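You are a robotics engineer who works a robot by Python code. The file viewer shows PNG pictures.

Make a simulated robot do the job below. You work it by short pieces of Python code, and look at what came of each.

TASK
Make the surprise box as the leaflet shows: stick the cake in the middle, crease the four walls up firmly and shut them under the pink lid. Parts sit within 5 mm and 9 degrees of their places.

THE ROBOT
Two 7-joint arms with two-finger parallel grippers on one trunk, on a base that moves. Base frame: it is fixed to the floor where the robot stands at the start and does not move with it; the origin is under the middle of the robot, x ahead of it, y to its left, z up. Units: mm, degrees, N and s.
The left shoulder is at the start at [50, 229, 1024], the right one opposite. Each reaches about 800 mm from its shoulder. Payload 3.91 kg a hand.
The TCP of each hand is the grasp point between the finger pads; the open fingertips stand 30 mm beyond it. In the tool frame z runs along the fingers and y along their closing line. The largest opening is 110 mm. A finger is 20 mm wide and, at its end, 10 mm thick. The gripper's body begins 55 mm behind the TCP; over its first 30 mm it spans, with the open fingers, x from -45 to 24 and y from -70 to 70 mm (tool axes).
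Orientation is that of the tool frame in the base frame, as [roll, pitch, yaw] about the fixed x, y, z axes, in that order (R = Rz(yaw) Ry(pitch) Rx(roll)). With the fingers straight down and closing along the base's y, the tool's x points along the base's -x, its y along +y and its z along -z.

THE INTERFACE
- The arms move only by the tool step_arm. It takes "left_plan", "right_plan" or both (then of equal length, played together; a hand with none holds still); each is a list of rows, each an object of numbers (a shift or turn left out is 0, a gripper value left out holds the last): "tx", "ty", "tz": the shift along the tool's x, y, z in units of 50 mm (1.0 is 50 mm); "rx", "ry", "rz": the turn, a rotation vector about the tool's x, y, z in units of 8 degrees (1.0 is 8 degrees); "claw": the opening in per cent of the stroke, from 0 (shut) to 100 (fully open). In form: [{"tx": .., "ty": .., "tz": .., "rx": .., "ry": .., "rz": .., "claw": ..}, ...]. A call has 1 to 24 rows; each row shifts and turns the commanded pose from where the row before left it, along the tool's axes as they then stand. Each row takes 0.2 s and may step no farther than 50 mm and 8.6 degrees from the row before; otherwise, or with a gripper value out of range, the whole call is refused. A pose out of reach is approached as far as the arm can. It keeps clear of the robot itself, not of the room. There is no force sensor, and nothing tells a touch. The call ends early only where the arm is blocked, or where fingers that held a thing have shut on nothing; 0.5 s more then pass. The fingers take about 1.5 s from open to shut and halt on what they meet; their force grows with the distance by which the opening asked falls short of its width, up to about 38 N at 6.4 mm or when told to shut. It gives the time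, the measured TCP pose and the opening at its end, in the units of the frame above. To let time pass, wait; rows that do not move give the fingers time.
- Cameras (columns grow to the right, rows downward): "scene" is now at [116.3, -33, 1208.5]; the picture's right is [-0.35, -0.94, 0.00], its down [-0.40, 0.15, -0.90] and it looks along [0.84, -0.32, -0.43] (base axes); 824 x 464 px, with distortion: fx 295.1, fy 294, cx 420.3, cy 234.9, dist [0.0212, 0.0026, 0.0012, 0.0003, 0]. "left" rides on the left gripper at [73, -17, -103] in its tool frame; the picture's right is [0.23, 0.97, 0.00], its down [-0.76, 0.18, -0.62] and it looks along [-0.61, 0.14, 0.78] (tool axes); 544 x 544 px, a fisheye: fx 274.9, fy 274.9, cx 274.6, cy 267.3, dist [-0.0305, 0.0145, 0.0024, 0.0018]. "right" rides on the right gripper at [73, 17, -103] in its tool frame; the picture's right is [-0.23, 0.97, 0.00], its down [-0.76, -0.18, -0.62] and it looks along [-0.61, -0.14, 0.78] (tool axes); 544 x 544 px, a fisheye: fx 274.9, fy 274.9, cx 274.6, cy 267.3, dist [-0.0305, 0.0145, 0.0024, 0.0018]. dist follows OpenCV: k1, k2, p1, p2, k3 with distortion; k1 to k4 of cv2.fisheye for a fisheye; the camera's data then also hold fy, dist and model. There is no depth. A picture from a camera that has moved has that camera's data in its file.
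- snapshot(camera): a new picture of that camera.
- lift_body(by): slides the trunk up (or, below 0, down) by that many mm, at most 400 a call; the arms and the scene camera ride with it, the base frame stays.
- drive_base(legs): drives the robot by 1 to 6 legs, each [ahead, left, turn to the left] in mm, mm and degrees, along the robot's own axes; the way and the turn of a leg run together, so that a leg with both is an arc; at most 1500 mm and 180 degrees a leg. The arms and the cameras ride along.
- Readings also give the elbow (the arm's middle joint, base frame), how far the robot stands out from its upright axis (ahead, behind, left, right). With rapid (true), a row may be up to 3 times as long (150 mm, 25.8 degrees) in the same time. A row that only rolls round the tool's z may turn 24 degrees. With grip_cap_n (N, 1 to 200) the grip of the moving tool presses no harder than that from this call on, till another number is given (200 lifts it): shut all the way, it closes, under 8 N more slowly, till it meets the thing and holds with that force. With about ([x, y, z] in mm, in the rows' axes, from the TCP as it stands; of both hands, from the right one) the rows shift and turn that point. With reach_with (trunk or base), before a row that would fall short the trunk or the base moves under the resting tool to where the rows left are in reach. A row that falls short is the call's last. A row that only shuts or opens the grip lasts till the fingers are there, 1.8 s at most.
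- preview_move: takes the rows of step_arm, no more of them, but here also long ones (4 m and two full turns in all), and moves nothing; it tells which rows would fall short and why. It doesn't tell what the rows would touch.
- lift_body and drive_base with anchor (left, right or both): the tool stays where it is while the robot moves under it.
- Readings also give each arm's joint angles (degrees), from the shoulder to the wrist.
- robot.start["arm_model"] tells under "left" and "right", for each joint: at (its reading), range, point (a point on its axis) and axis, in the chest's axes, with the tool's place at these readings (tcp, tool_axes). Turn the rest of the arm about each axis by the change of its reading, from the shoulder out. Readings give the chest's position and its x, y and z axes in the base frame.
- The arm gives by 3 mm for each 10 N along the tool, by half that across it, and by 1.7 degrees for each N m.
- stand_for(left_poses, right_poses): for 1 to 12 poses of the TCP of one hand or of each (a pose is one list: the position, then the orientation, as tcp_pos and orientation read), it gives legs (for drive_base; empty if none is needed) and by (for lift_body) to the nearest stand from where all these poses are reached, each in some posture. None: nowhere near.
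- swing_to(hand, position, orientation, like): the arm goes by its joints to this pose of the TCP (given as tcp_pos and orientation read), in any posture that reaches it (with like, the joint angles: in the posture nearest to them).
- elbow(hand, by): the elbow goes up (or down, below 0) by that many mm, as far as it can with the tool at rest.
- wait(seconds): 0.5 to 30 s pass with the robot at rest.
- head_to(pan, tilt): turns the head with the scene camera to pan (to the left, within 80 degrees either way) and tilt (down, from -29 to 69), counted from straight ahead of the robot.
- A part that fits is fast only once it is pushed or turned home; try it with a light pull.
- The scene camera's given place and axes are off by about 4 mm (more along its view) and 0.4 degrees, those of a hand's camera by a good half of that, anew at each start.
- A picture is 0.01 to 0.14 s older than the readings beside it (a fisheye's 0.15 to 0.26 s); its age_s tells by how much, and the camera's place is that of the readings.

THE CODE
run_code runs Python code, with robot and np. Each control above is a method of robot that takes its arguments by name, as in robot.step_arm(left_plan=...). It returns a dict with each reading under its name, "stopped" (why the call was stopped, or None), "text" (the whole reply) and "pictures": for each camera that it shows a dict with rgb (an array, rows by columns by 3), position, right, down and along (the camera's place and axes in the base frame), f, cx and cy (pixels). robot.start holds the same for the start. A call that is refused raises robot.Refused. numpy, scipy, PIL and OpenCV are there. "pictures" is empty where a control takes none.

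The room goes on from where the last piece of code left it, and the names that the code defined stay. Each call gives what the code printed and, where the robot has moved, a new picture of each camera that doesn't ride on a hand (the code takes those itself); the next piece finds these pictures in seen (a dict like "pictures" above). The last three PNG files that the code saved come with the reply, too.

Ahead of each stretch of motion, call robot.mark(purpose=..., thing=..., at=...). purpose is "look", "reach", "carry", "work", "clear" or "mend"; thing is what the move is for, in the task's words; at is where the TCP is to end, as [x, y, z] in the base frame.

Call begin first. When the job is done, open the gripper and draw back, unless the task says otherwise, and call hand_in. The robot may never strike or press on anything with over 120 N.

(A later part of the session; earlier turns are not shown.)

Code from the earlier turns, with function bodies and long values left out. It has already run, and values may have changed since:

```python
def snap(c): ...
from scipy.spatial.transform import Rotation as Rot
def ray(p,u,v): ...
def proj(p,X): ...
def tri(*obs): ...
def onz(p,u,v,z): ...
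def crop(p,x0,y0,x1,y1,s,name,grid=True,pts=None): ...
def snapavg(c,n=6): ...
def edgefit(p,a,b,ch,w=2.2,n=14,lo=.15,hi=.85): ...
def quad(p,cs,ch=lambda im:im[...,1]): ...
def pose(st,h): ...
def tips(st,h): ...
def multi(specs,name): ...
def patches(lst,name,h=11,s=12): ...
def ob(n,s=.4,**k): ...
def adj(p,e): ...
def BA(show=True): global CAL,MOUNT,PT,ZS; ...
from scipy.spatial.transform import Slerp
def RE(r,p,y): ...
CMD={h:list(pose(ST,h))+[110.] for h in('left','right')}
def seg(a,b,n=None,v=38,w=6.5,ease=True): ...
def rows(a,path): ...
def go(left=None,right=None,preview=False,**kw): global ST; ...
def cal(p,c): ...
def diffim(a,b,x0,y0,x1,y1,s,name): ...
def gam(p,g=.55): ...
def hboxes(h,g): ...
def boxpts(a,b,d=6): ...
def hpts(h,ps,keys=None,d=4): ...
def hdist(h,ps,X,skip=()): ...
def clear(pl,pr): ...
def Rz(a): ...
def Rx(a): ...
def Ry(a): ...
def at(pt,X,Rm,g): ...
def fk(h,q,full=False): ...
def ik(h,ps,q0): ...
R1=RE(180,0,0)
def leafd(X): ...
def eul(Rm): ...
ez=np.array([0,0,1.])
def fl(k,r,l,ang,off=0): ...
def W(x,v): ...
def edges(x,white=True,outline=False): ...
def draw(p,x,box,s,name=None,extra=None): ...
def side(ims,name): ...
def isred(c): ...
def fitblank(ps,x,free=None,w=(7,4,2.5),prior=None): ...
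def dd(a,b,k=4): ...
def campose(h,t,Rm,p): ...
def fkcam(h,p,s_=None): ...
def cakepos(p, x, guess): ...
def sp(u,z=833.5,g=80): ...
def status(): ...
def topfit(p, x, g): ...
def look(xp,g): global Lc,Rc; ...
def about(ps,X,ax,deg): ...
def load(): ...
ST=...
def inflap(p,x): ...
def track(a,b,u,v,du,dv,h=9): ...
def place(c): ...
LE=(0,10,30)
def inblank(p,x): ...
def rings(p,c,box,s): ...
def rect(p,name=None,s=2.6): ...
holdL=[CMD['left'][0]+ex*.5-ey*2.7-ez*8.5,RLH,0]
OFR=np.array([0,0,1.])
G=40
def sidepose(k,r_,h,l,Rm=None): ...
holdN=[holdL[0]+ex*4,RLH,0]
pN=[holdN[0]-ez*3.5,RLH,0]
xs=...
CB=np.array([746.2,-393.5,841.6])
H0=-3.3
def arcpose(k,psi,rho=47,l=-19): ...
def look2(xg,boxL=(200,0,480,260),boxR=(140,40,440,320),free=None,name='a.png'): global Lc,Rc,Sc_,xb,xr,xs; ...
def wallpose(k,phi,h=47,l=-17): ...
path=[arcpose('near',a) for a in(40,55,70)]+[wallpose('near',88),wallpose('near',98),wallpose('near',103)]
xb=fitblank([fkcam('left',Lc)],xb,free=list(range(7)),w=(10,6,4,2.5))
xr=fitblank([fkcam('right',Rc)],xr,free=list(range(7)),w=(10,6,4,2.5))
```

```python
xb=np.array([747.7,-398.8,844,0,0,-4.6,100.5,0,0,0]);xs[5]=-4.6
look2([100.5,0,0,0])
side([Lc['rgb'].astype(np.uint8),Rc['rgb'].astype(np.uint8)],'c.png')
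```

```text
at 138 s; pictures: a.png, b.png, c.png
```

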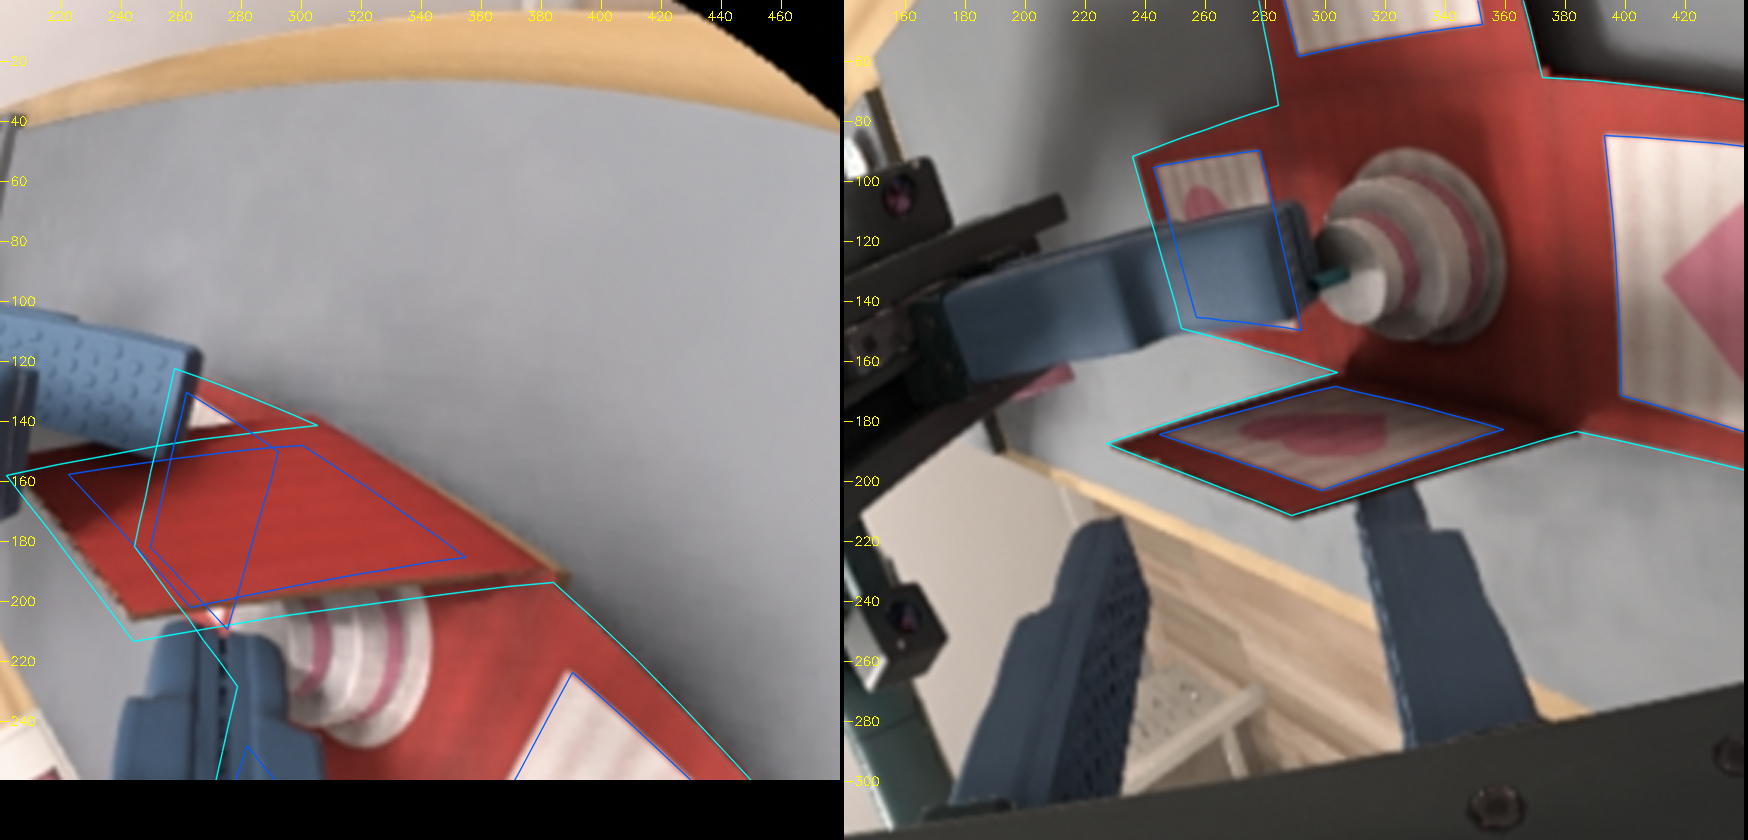

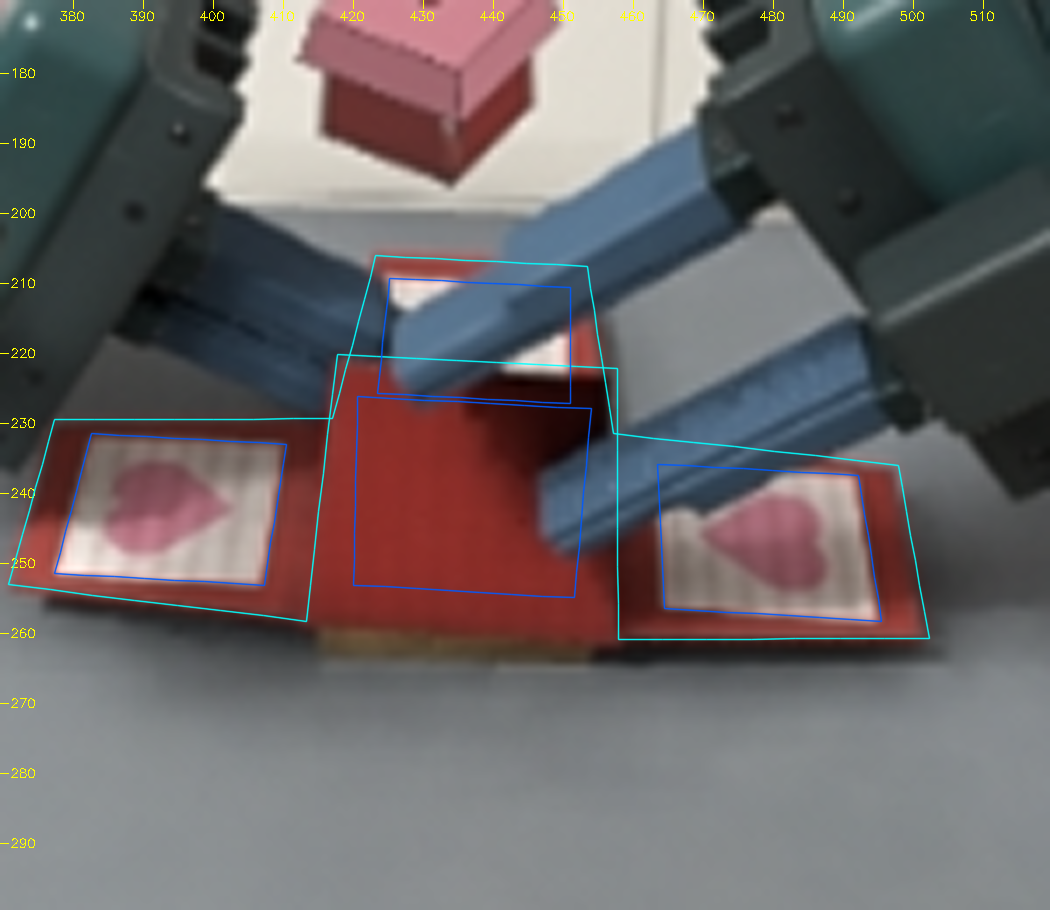

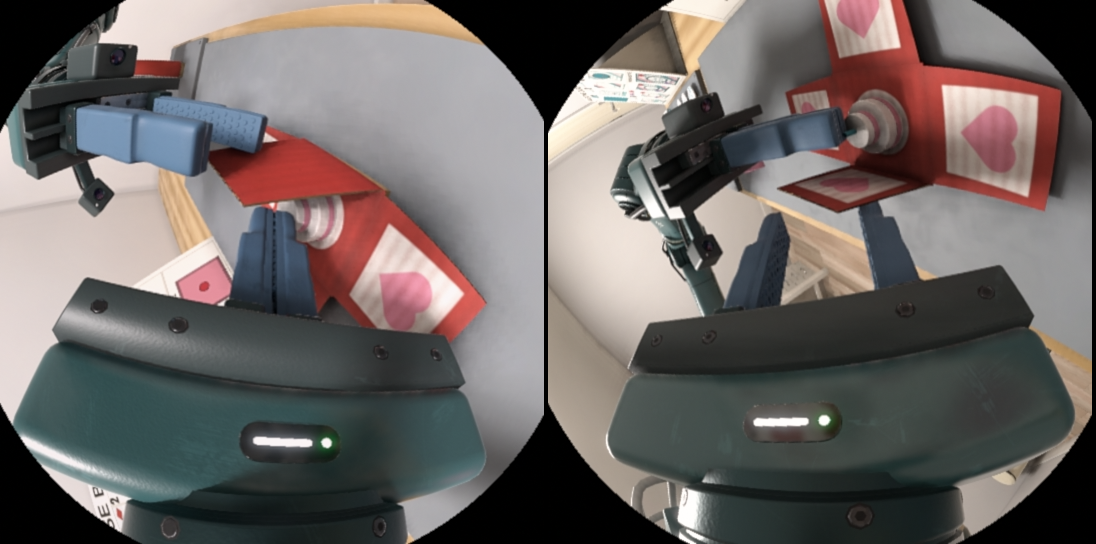

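```python
tg=wallpose('near',74)
robot.mark(purpose='clear',thing='near wall',at=list(tg[0]))
go(right=seg(CMD['right'],tg,5))
look2([85,0,0,0])
xr=fitblank([fkcam('right',Rc)],xr,free=[0,1,2,5,6],w=(12,7,4,2.5))
draw(fkcam('right',Rc),xr,(140,40,440,320),3,'c.png');
```

```text
right at [ 683.8 -420.2  923.9] err [ 1.  -1.4  2.1] [-0.1  0.  -0.2] gap 40.4 q [91.8, 53.4, -88.8, 119.0, -63.3, 44.6, 58.2]
t 139.0 chest [284.6, -367.0, 1024.5] []
fit [ 745.5 -394.5  843.8   -0.1   -1.2   -4.5   77.7    0.     0.     0. ] n [28, 28, 11, 18] rms 0.21
at 139 s; pictures: scene, a.png, b.png, c.png
```

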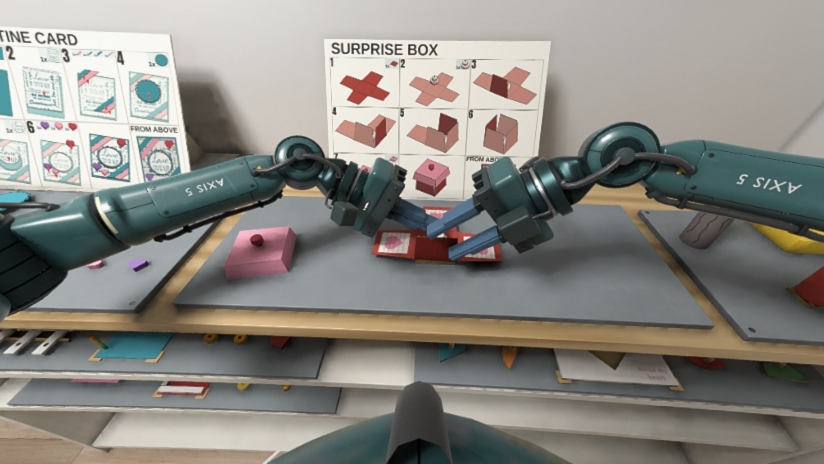

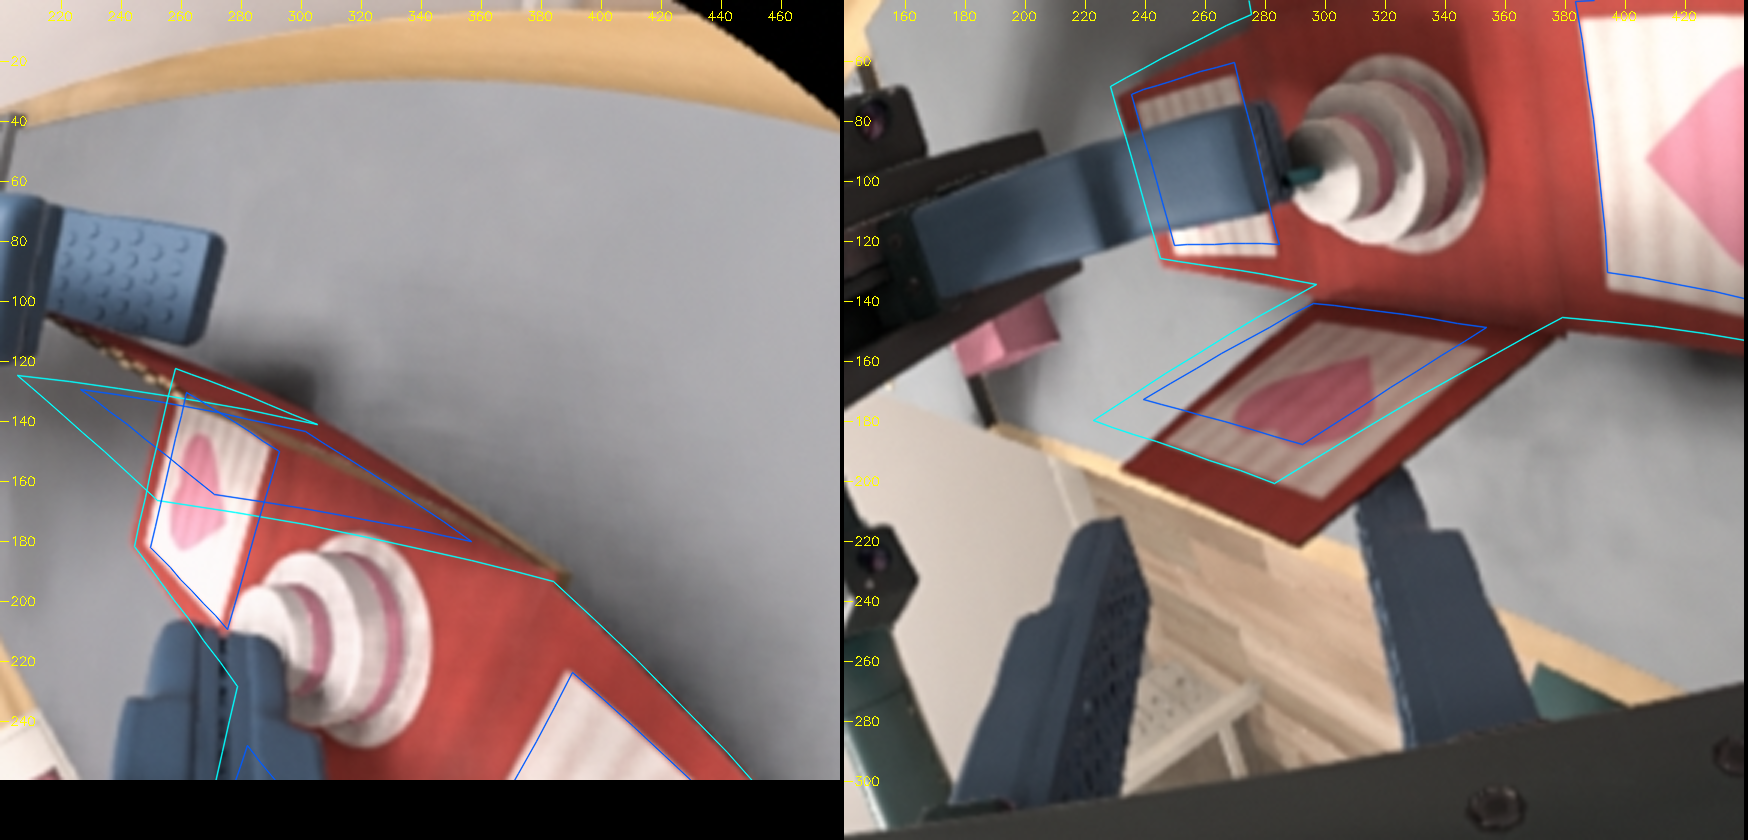

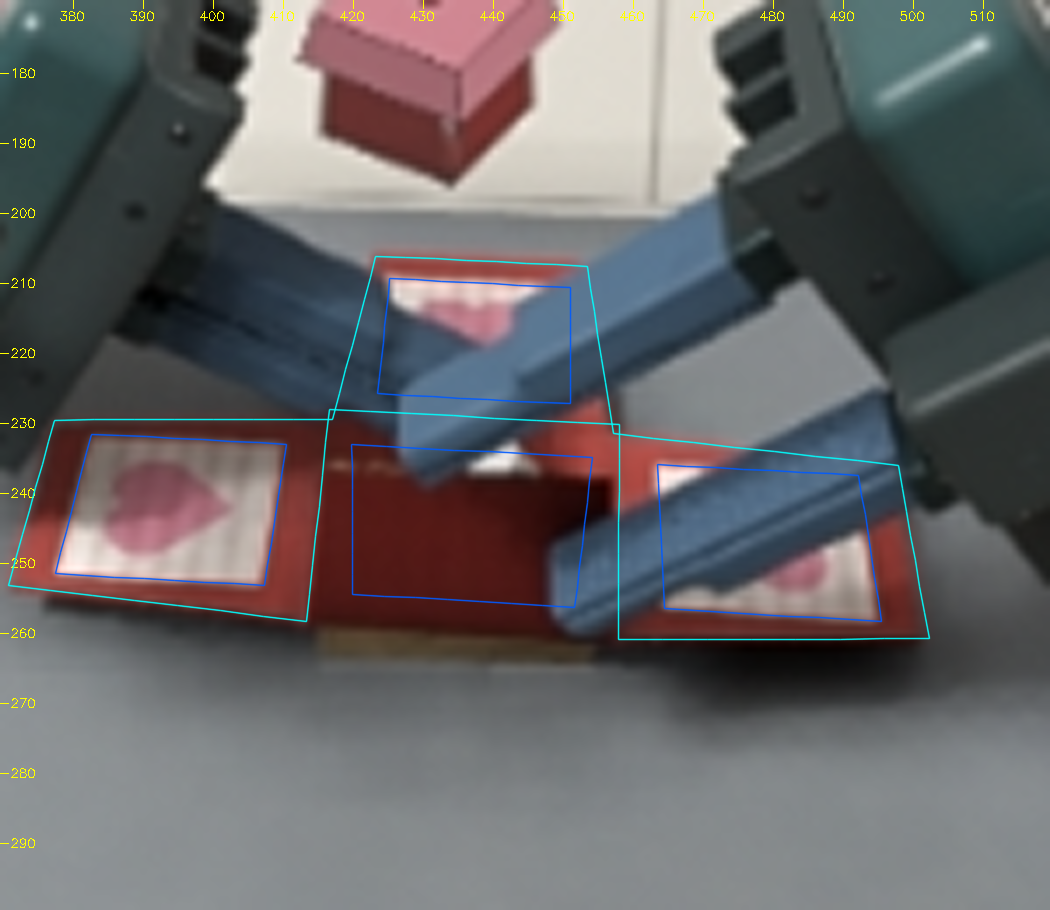

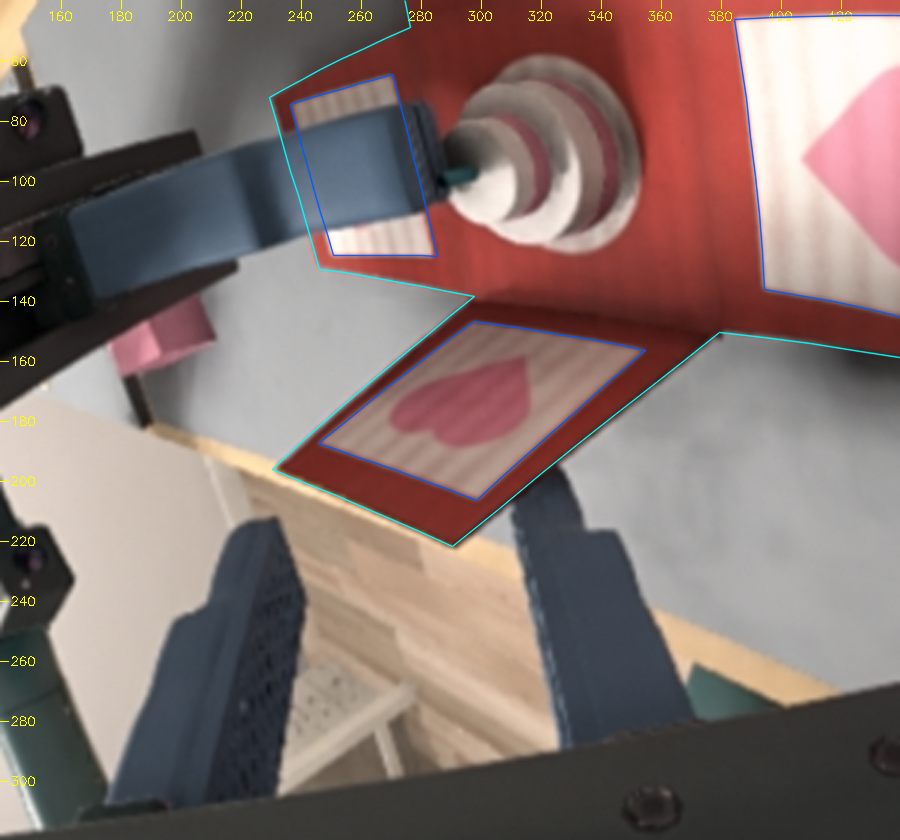

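```python
tg=wallpose('near',116.5)
print(clear([CMD['left'][0]+[0,0,7],CMD['left'][1],0],tg),leafd(hpts('right',tg)))
robot.mark(purpose='work',thing='near wall',at=list(tg[0]))
go(right=seg(CMD['right'],tg,8))
look2([114,0,0,0])
xr=fitblank([fkcam('right',Rc)],xr+np.r_[3,np.zeros(9)],free=[0,1,2,5],w=(7,4,2.5))
draw(fkcam('right',Rc),xr,(140,40,440,320),3,'c.png');status()
```

```text
(16.7, 'tip+', 'R') 129.3
right at [ 717.9 -421.4  923.6] err [-0.7 -0.9  1.8] [ 0. -0.  0.] gap 40.5 q [90.3, 50.3, -87.2, 111.1, -60.2, 47.7, 52.8]
t 141.0 chest [284.6, -367.0, 1024.5] []
fit [ 747.8 -394.7  843.7   -0.1   -1.2   -4.6  114.     0.     0.     0. ] n [3, 28, 20, 12] rms 0.63
left fk [0.  0.4 7.8] rd [-1.2 -1.   7.3] [-0.4 -0.3  0.1]
right fk [-0.8 -1.6  2.7] rd [-0.7 -0.9  1.8] [ 0. -0.  0.]
[284.7, -364.7, -0.4] [284.6, -367.0, 1024.5] [-0.0006, 0.0001, 1.0]
at 141 s; pictures: scene, a.png, b.png, c.png
```

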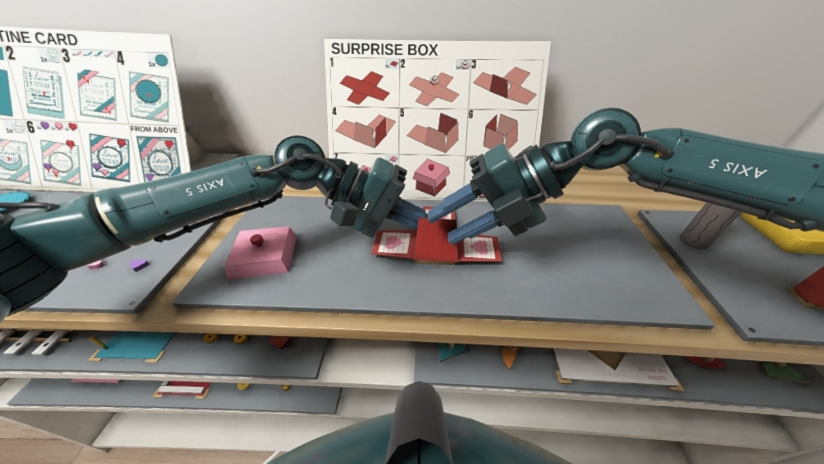

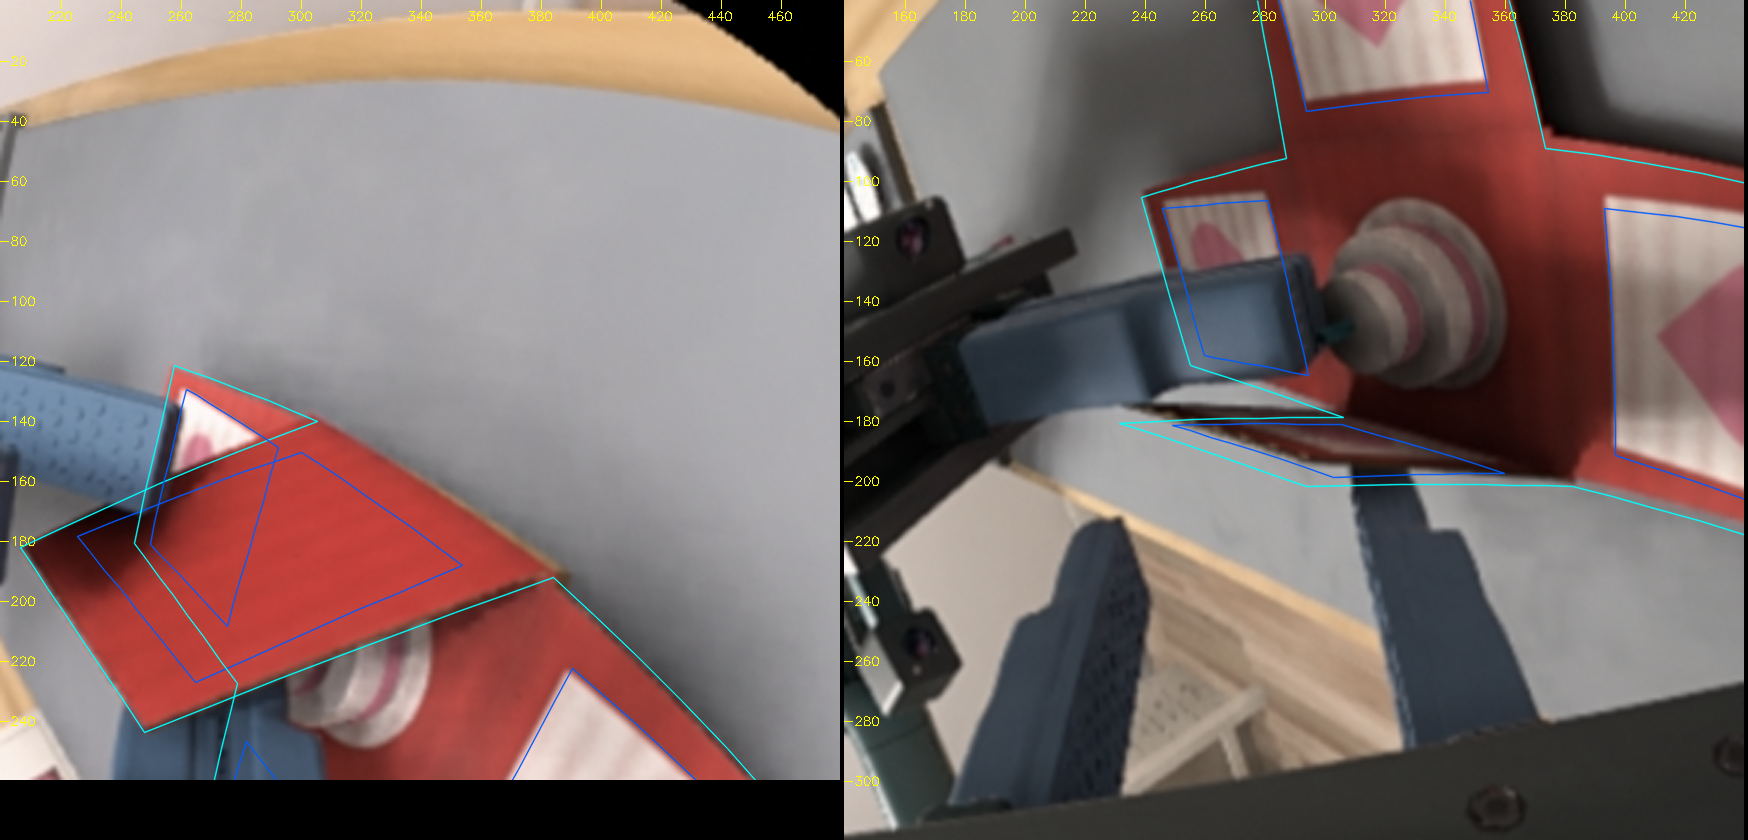

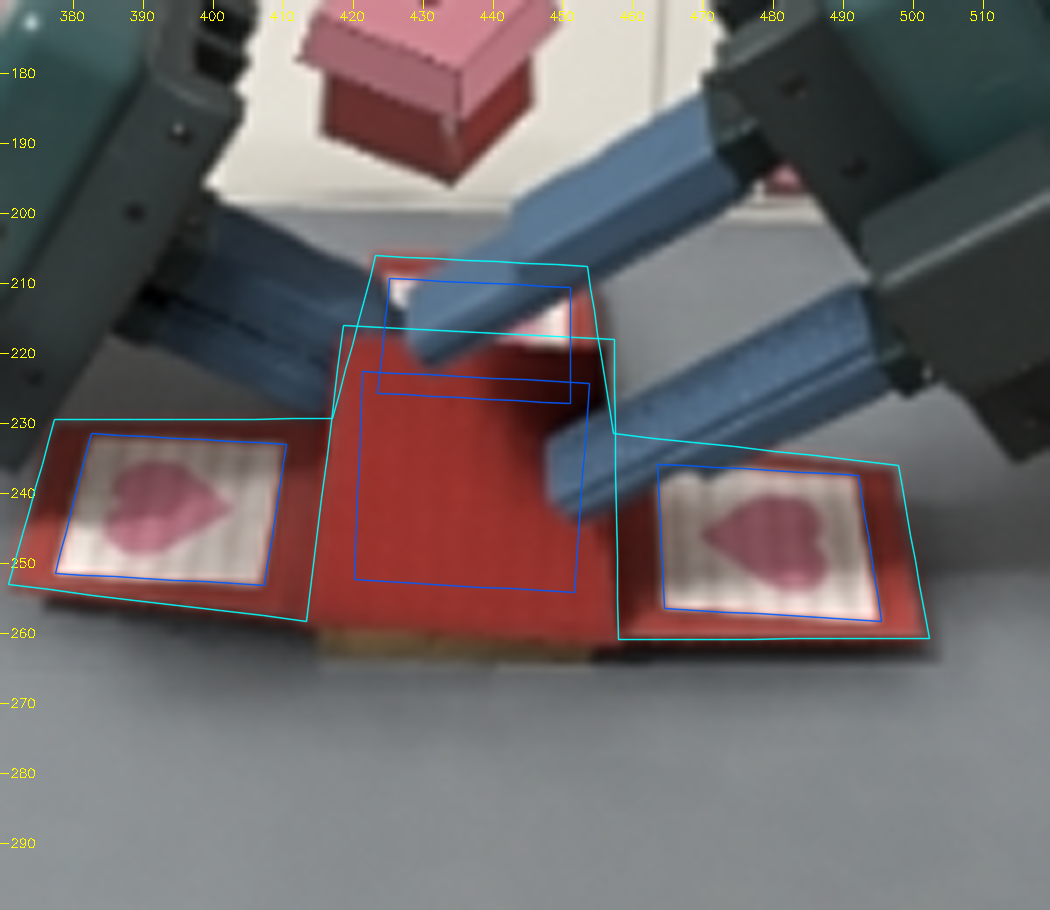

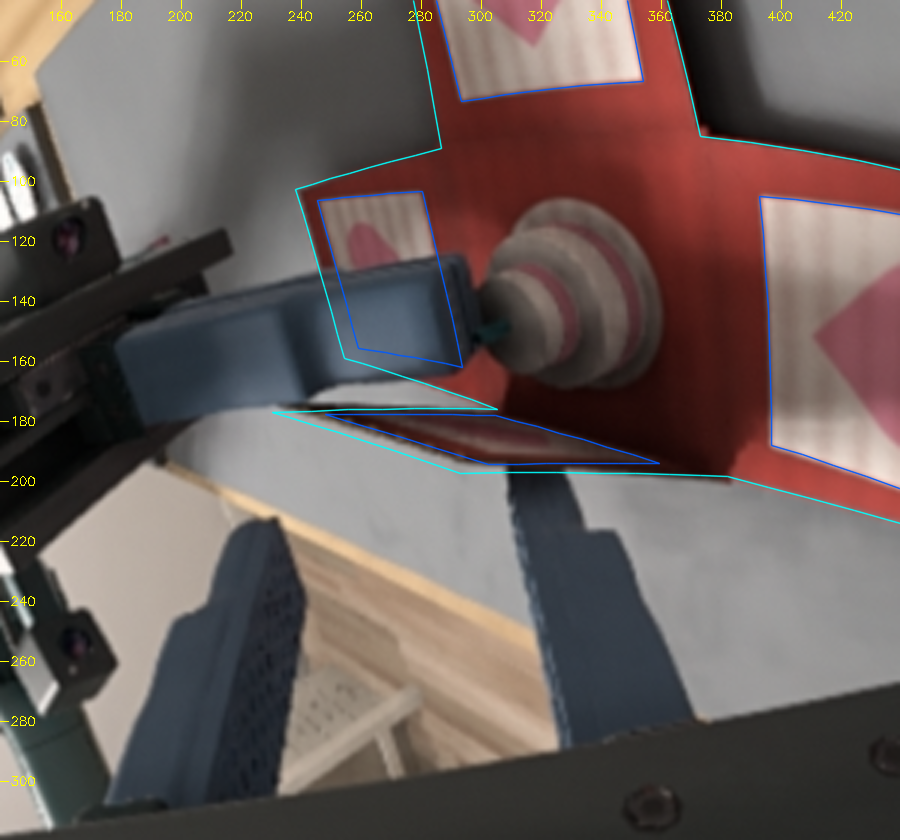

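```python
from scipy.interpolate import CubicSpline, PchipInterpolator
YW=-4.6
bx,by=Rz(YW)@[1,0,0],Rz(YW)@[0,1,0]
RF2=Rz(YW)@Rx(52)@R1
CB2=np.array([747.0,-394.6,841.6])
def rpose(x,y,h,Rm=None): return at((0,G/2,30),CB2+bx*x+by*y+ez*h-OFR,RF2 if Rm is None else Rm,G)
def spline(ps,n):
    P=np.array([p[0] for p in ps]);Rs=Rot.from_matrix([p[1] for p in ps])
    d=np.r_[0,np.cumsum(np.maximum(np.linalg.norm(np.diff(P,axis=0),axis=1),4*np.degrees((Rs[:-1].inv()*Rs[1:]).magnitude()))**.75+1e-3)];d/=d[-1]
    f=PchipInterpolator(d,P);sl=Slerp(d,Rs);out=[]
    for i in range(1,n+1):
        t=i/n;t=min(1.,.6*t+.4*(3*t*t-2*t**3))
        out.append([f(t),sl(t).as_matrix(),float(np.interp(t,d,[p[2] for p in ps]))])
    return out
path=spline([CMD['right'],wallpose('near',87,l=-21),rpose(-47,-62,43),rpose(-10,-106,22),rpose(0,-112,8)],14)
for p in path: print((Rz(-YW)@(p[0]+p[1]@[10,G/2,30]-CB2)).round(1),(Rz(-YW)@(p[0]+p[1]@[10,-G/2,30]-CB2)).round(1))
print(leafd(hpts('right',path[-1])),hpts('right',rpose(0,-108,-3.3),keys=None)[:,2].min(),{k:hpts('right',rpose(0,-108,-3.3),keys=[k])[:,2].min().round(1) for k in hboxes('right',40)})
go(right=path,preview=True);
```

```text
[-24.9 -17.4  46. ] [-25.7   7.2  77.5]
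[-33.6 -19.   46. ] [-34.4   5.6  77.5]
[-38.8 -21.   46. ] [-39.6   3.6  77.5]
[-39.1 -26.7  45.7] [-39.7  -2.1  77.2]
[-38.6 -39.3  44.6] [-39.  -14.7  76.2]
[-37.6 -54.4  43.1] [-37.7 -29.8  74.6]
[-36.  -66.9  41. ] [-36.  -42.3  72.6]
[-29.5 -78.6  37.6] [-29.5 -54.   69.1]
[-19.8 -89.5  33. ] [-19.8 -64.9  64.5]
[ -9.8 -98.4  27.8] [ -9.8 -73.8  59.3]
[  -1.8 -104.7   22.5] [ -1.8 -80.1  54.1]
[   3.3 -108.4   17.4] [  3.3 -83.7  48.9]
[   7.2 -110.8   11.9] [  7.2 -86.1  43.4]
[  10. -112.    7.] [ 10.  -87.4  38.5]
91.8 829.4198924639328 {'tip+': np.float64(829.4), 'tip-': np.float64(868.8), 'fin+': np.float64(842.7), 'fin-': np.float64(886.1), 'slide': np.float64(861.3), 'body': np.float64(861.3), 'wrist': np.float64(905.5), 'joint': np.float64(930.8), 'cam': np.float64(895.0), 'brk': np.float64(915.4)}
every row is in reach
at 141 s; pictures: scene
```

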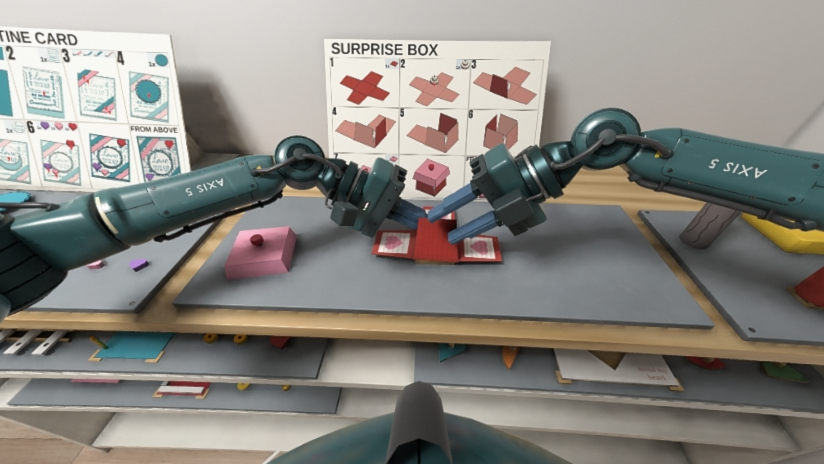

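```python
path=spline([CMD['right'],wallpose('near',87,l=-21),rpose(-47,-62,43),rpose(-10,-106,22),rpose(0,-113,0)],15)
robot.mark(purpose='reach',thing='right wall',at=list(path[-1][0]))
go(right=path)
look2([91,0,0,0],boxR=(140,40,440,320))
xr=fitblank([fkcam('right',Rc)],xr,free=[0,1,2,3,4,5,6],w=(10,7,4,2.5))
draw(fkcam('right',Rc),xr,(140,40,440,320),3,'c.png',extra=tips(ST,'right'));status()
```

```text
right at [ 736.2 -521.1  875.3] err [-0.8 -2.6  0.5] [-0.  -0.2 -0.2] gap 40.2 q [82.3, 62.5, -86.2, 106.2, -52.9, 52.5, 32.8]
t 144.4 chest [284.7, -367.0, 1025.0] []
fit [ 748.3 -394.5  843.4    0.4   -0.4   -4.5   89.5    0.     0.     0. ] n [2, 28, 25, 8] rms 0.33
left fk [-0.5  0.   7.8] rd [-1.2 -1.   7.3] [-0.4 -0.3  0.1]
right fk [-0.6 -3.3  1.7] rd [-0.8 -2.6  0.5] [-0.  -0.2 -0.2]
[284.7, -364.7, -0.4] [284.7, -367.0, 1025.0] [-0.0005, 0.0002, 1.0]
at 144 s; pictures: scene, a.png, b.png, c.png
```

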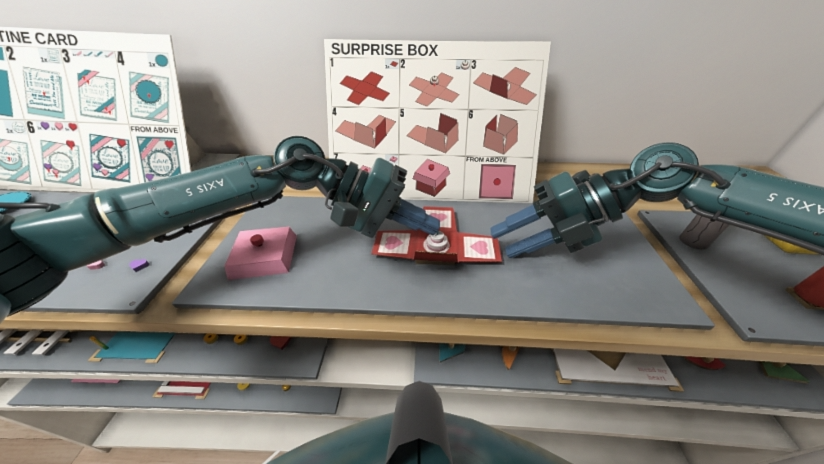

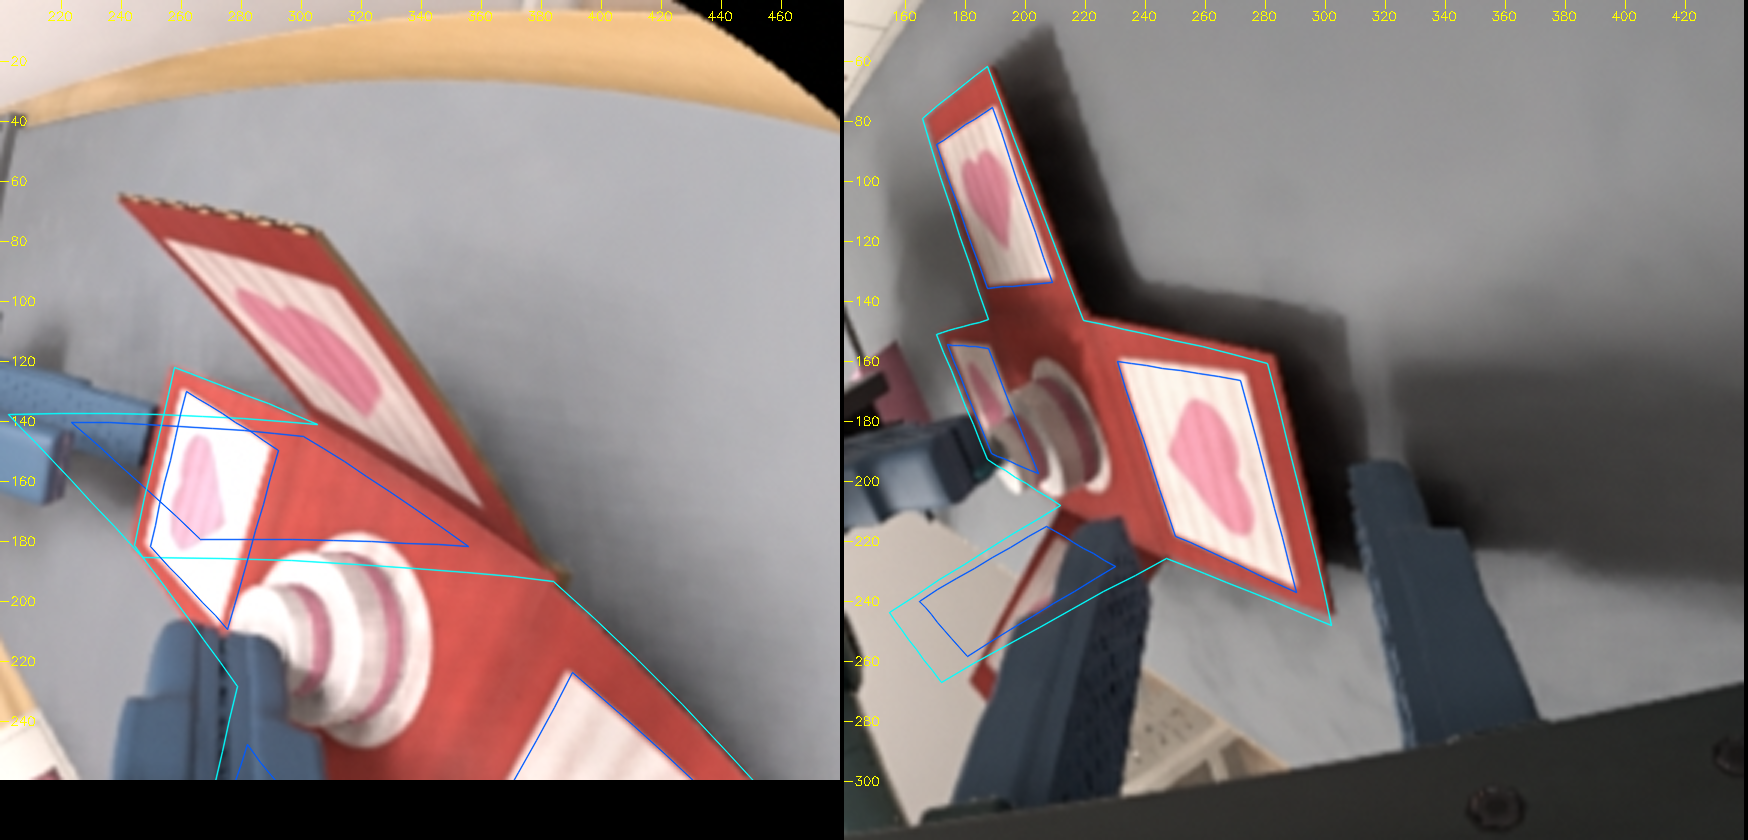

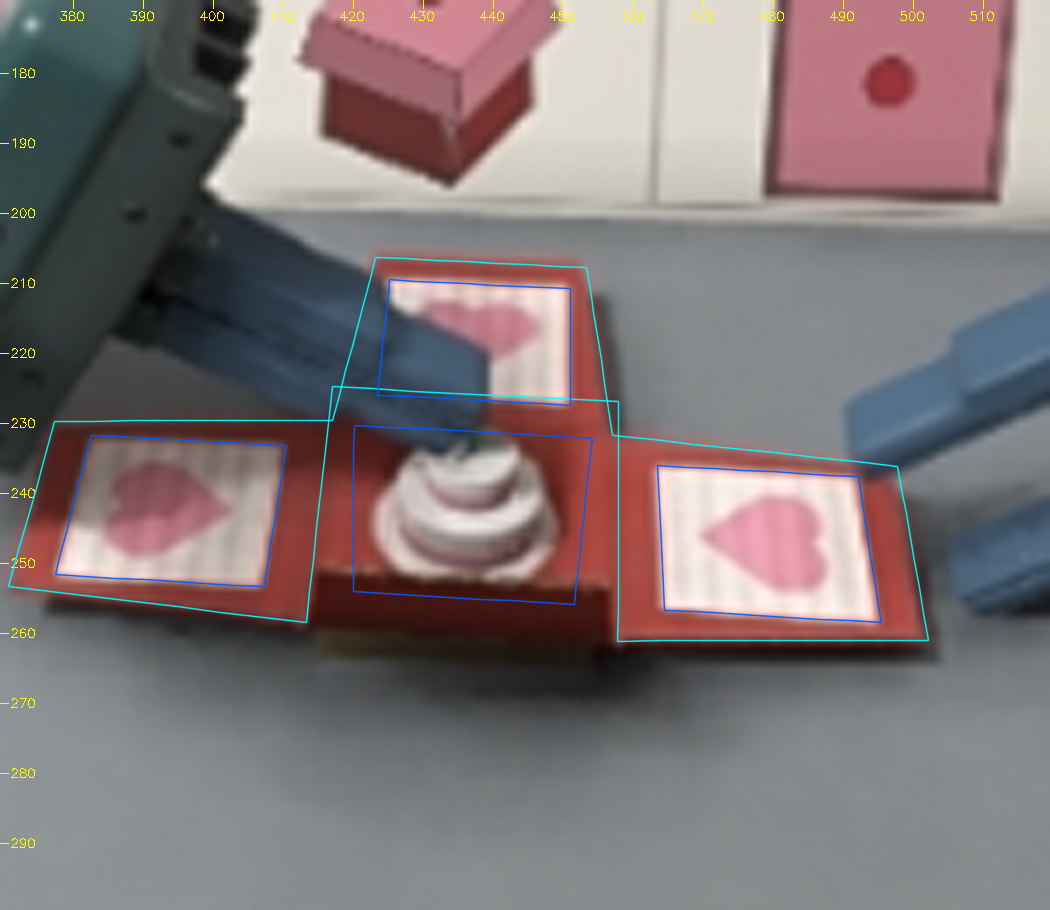

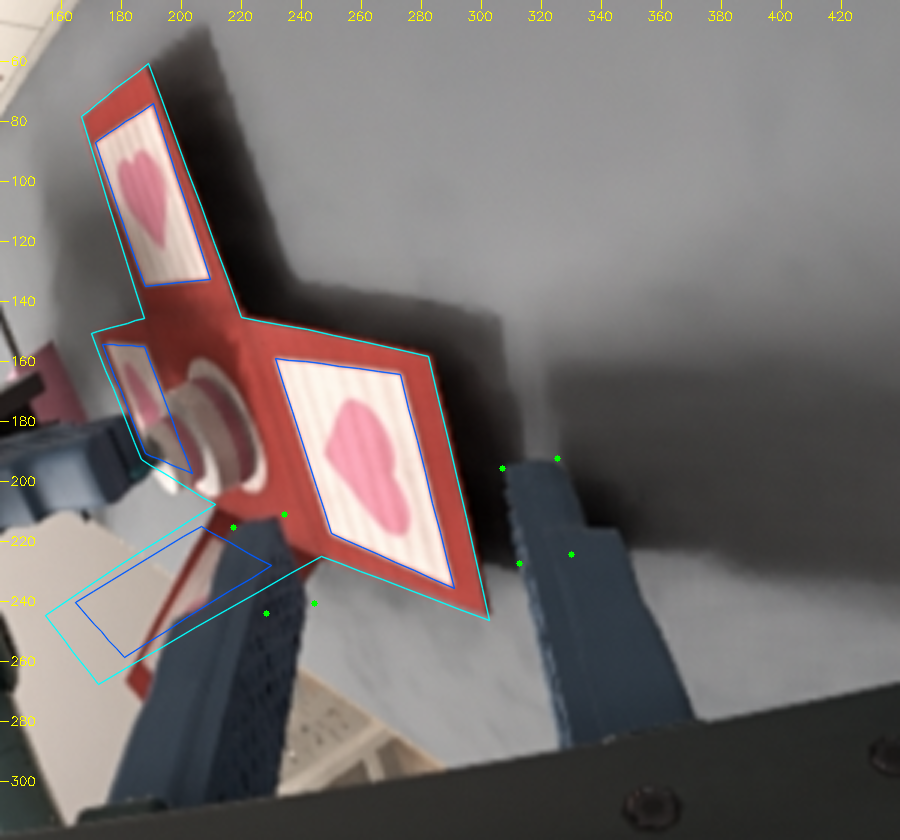

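```python
xb[6]=55
xb=fitblank([fkcam('left',Lc)],xb,free=[0,1,2,5,6],w=(10,7,4,2.5))
xb=fitblank([fkcam('left',Lc)],xb,free=[0,1,2,3,4,5,6],w=(4,2.5))
import time
time.sleep(2)
L2=snapavg('left',3)
xb2=fitblank([fkcam('left',L2)],xb,free=[6],w=(4,2.5))
draw(fkcam('left',L2),xb2,(200,30,500,340),3,'a.png')
S2=snapavg('scene',4)
crop(S2,320,35,555,205,5,'b.png')
```

```text
fit [ 747.1 -398.9  845.7    0.     0.    -4.7   56.2    0.     0.     0. ] n [26, 28, 0, 22] rms 0.35
fit [ 747.3 -399.1  845.5   -0.2   -0.9   -4.7   57.1    0.     0.     0. ] n [26, 27, 0, 22] rms 0.21
fit [ 747.3 -399.1  845.5   -0.2   -0.9   -4.7   57.1    0.     0.     0. ] n [26, 28, 0, 22] rms 0.22
at 144 s; pictures: a.png, b.png
```

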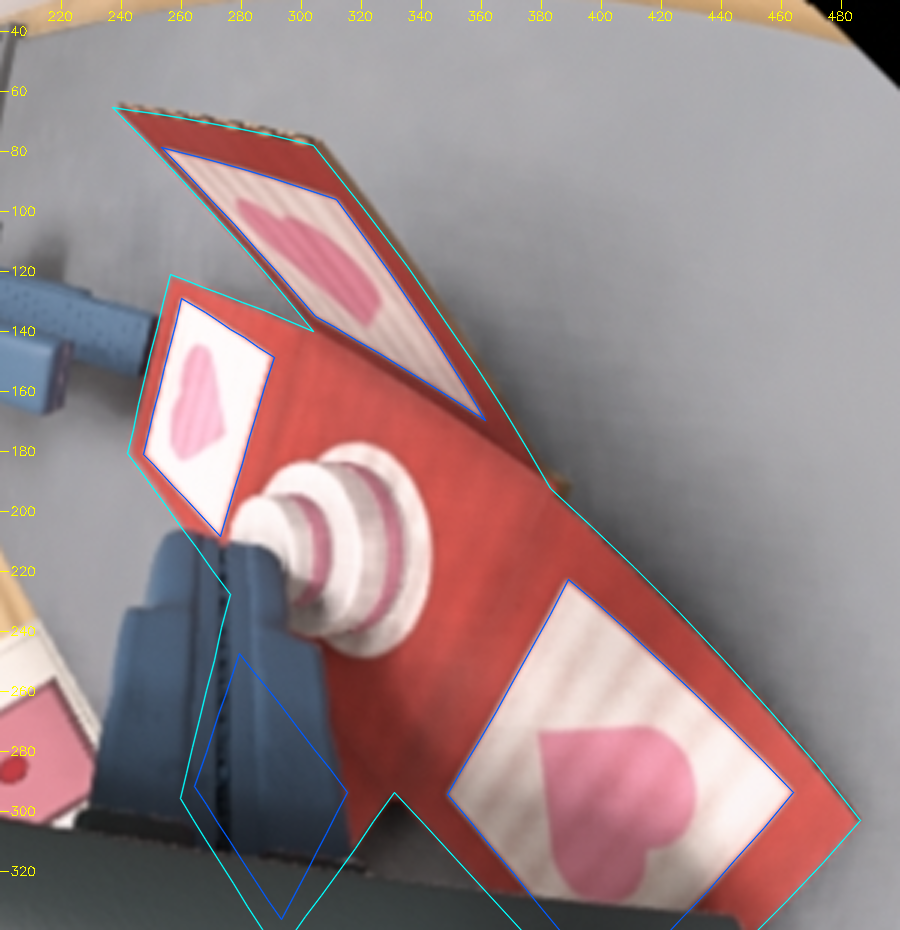

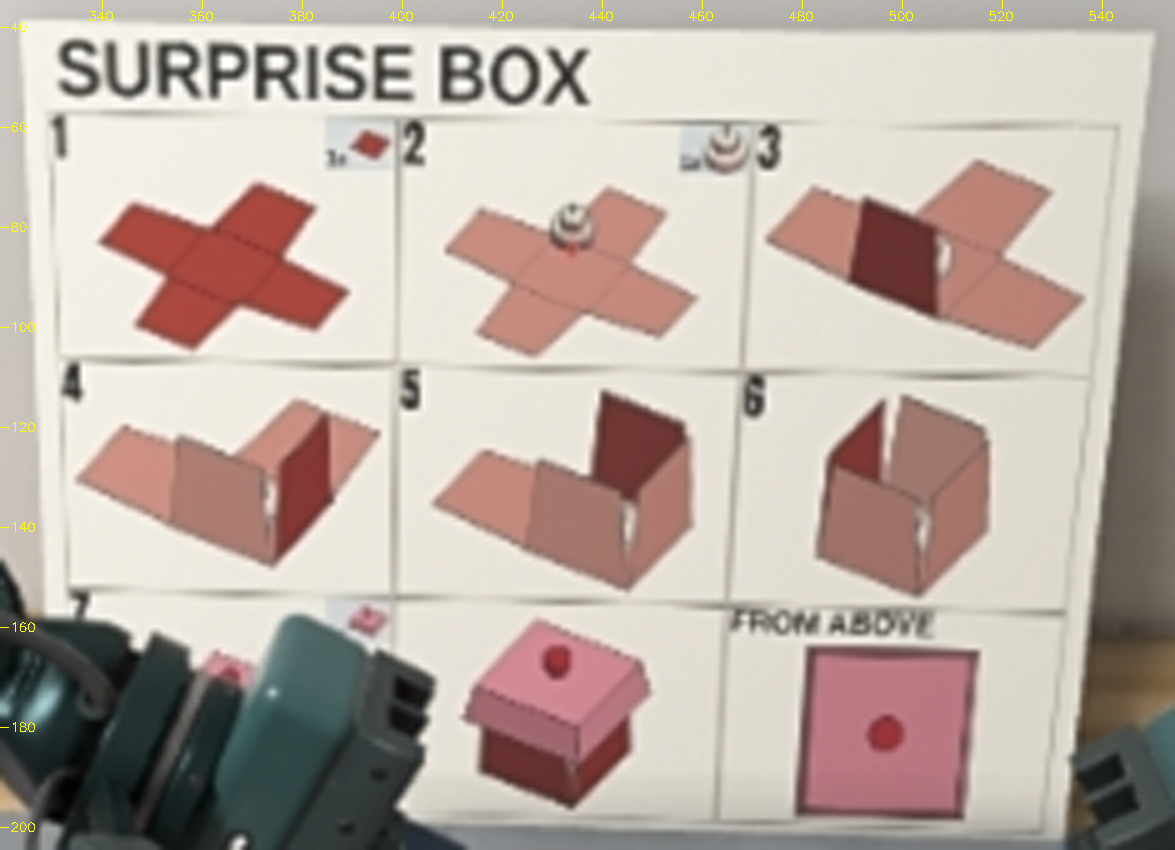

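```python
def npose(r_,h,l,s=-1): return at((-s*10,G/2,30),CB2+bx*s*(35+r_)+by*l+ez*h-OFR,RF2,G)
def narc(psi,rho=47,l=-19,s=-1): return npose(rho*np.cos(np.radians(psi)),rho*np.sin(np.radians(psi)),l,s)
w=wallpose('near',116.5);v=Rz(-YW)@(w[0]+OFR+w[1]@[10,G/2,30]-CB2);print(v)
pk=npose(-v[0]-35,47,-17)
p1=spline([CMD['right'],rpose(-38,-108,22),rpose(-77,-60,35),narc(47)],11)
robot.mark(purpose='mend',thing='near wall',at=list(pk[0]))
p2=spline([narc(47),narc(68,49),npose(0,48,-17),pk],10)
go(right=p1+p2)
robot.mark(purpose='work',thing='near wall',at=list(pk[0]))
ST=robot.wait(seconds=6)
look2([116,0,0,0]);status()
```

```text
[-16.63126144 -16.47092102  47.        ]
right at [ 717.4 -421.3  923.1] err [-0.8 -0.6  1.3] [-0.  -0.2 -0.2] gap 40.4 q [90.3, 50.7, -87.0, 112.3, -62.6, 46.4, 56.1]
t 148.9 chest [284.6, -367.1, 1024.3] []
left fk [-0.1  0.2  7.7] rd [-1.2 -1.   7.3] [-0.4 -0.3  0.1]
right fk [-0.6 -0.7  3.6] rd [-0.9 -0.6  1.3] [-0.  -0.2 -0.2]
[284.7, -364.7, -0.4] [284.6, -367.1, 1024.3] [-0.0006, 0.0001, 1.0]
at 155 s; pictures: scene, a.png, b.png
```

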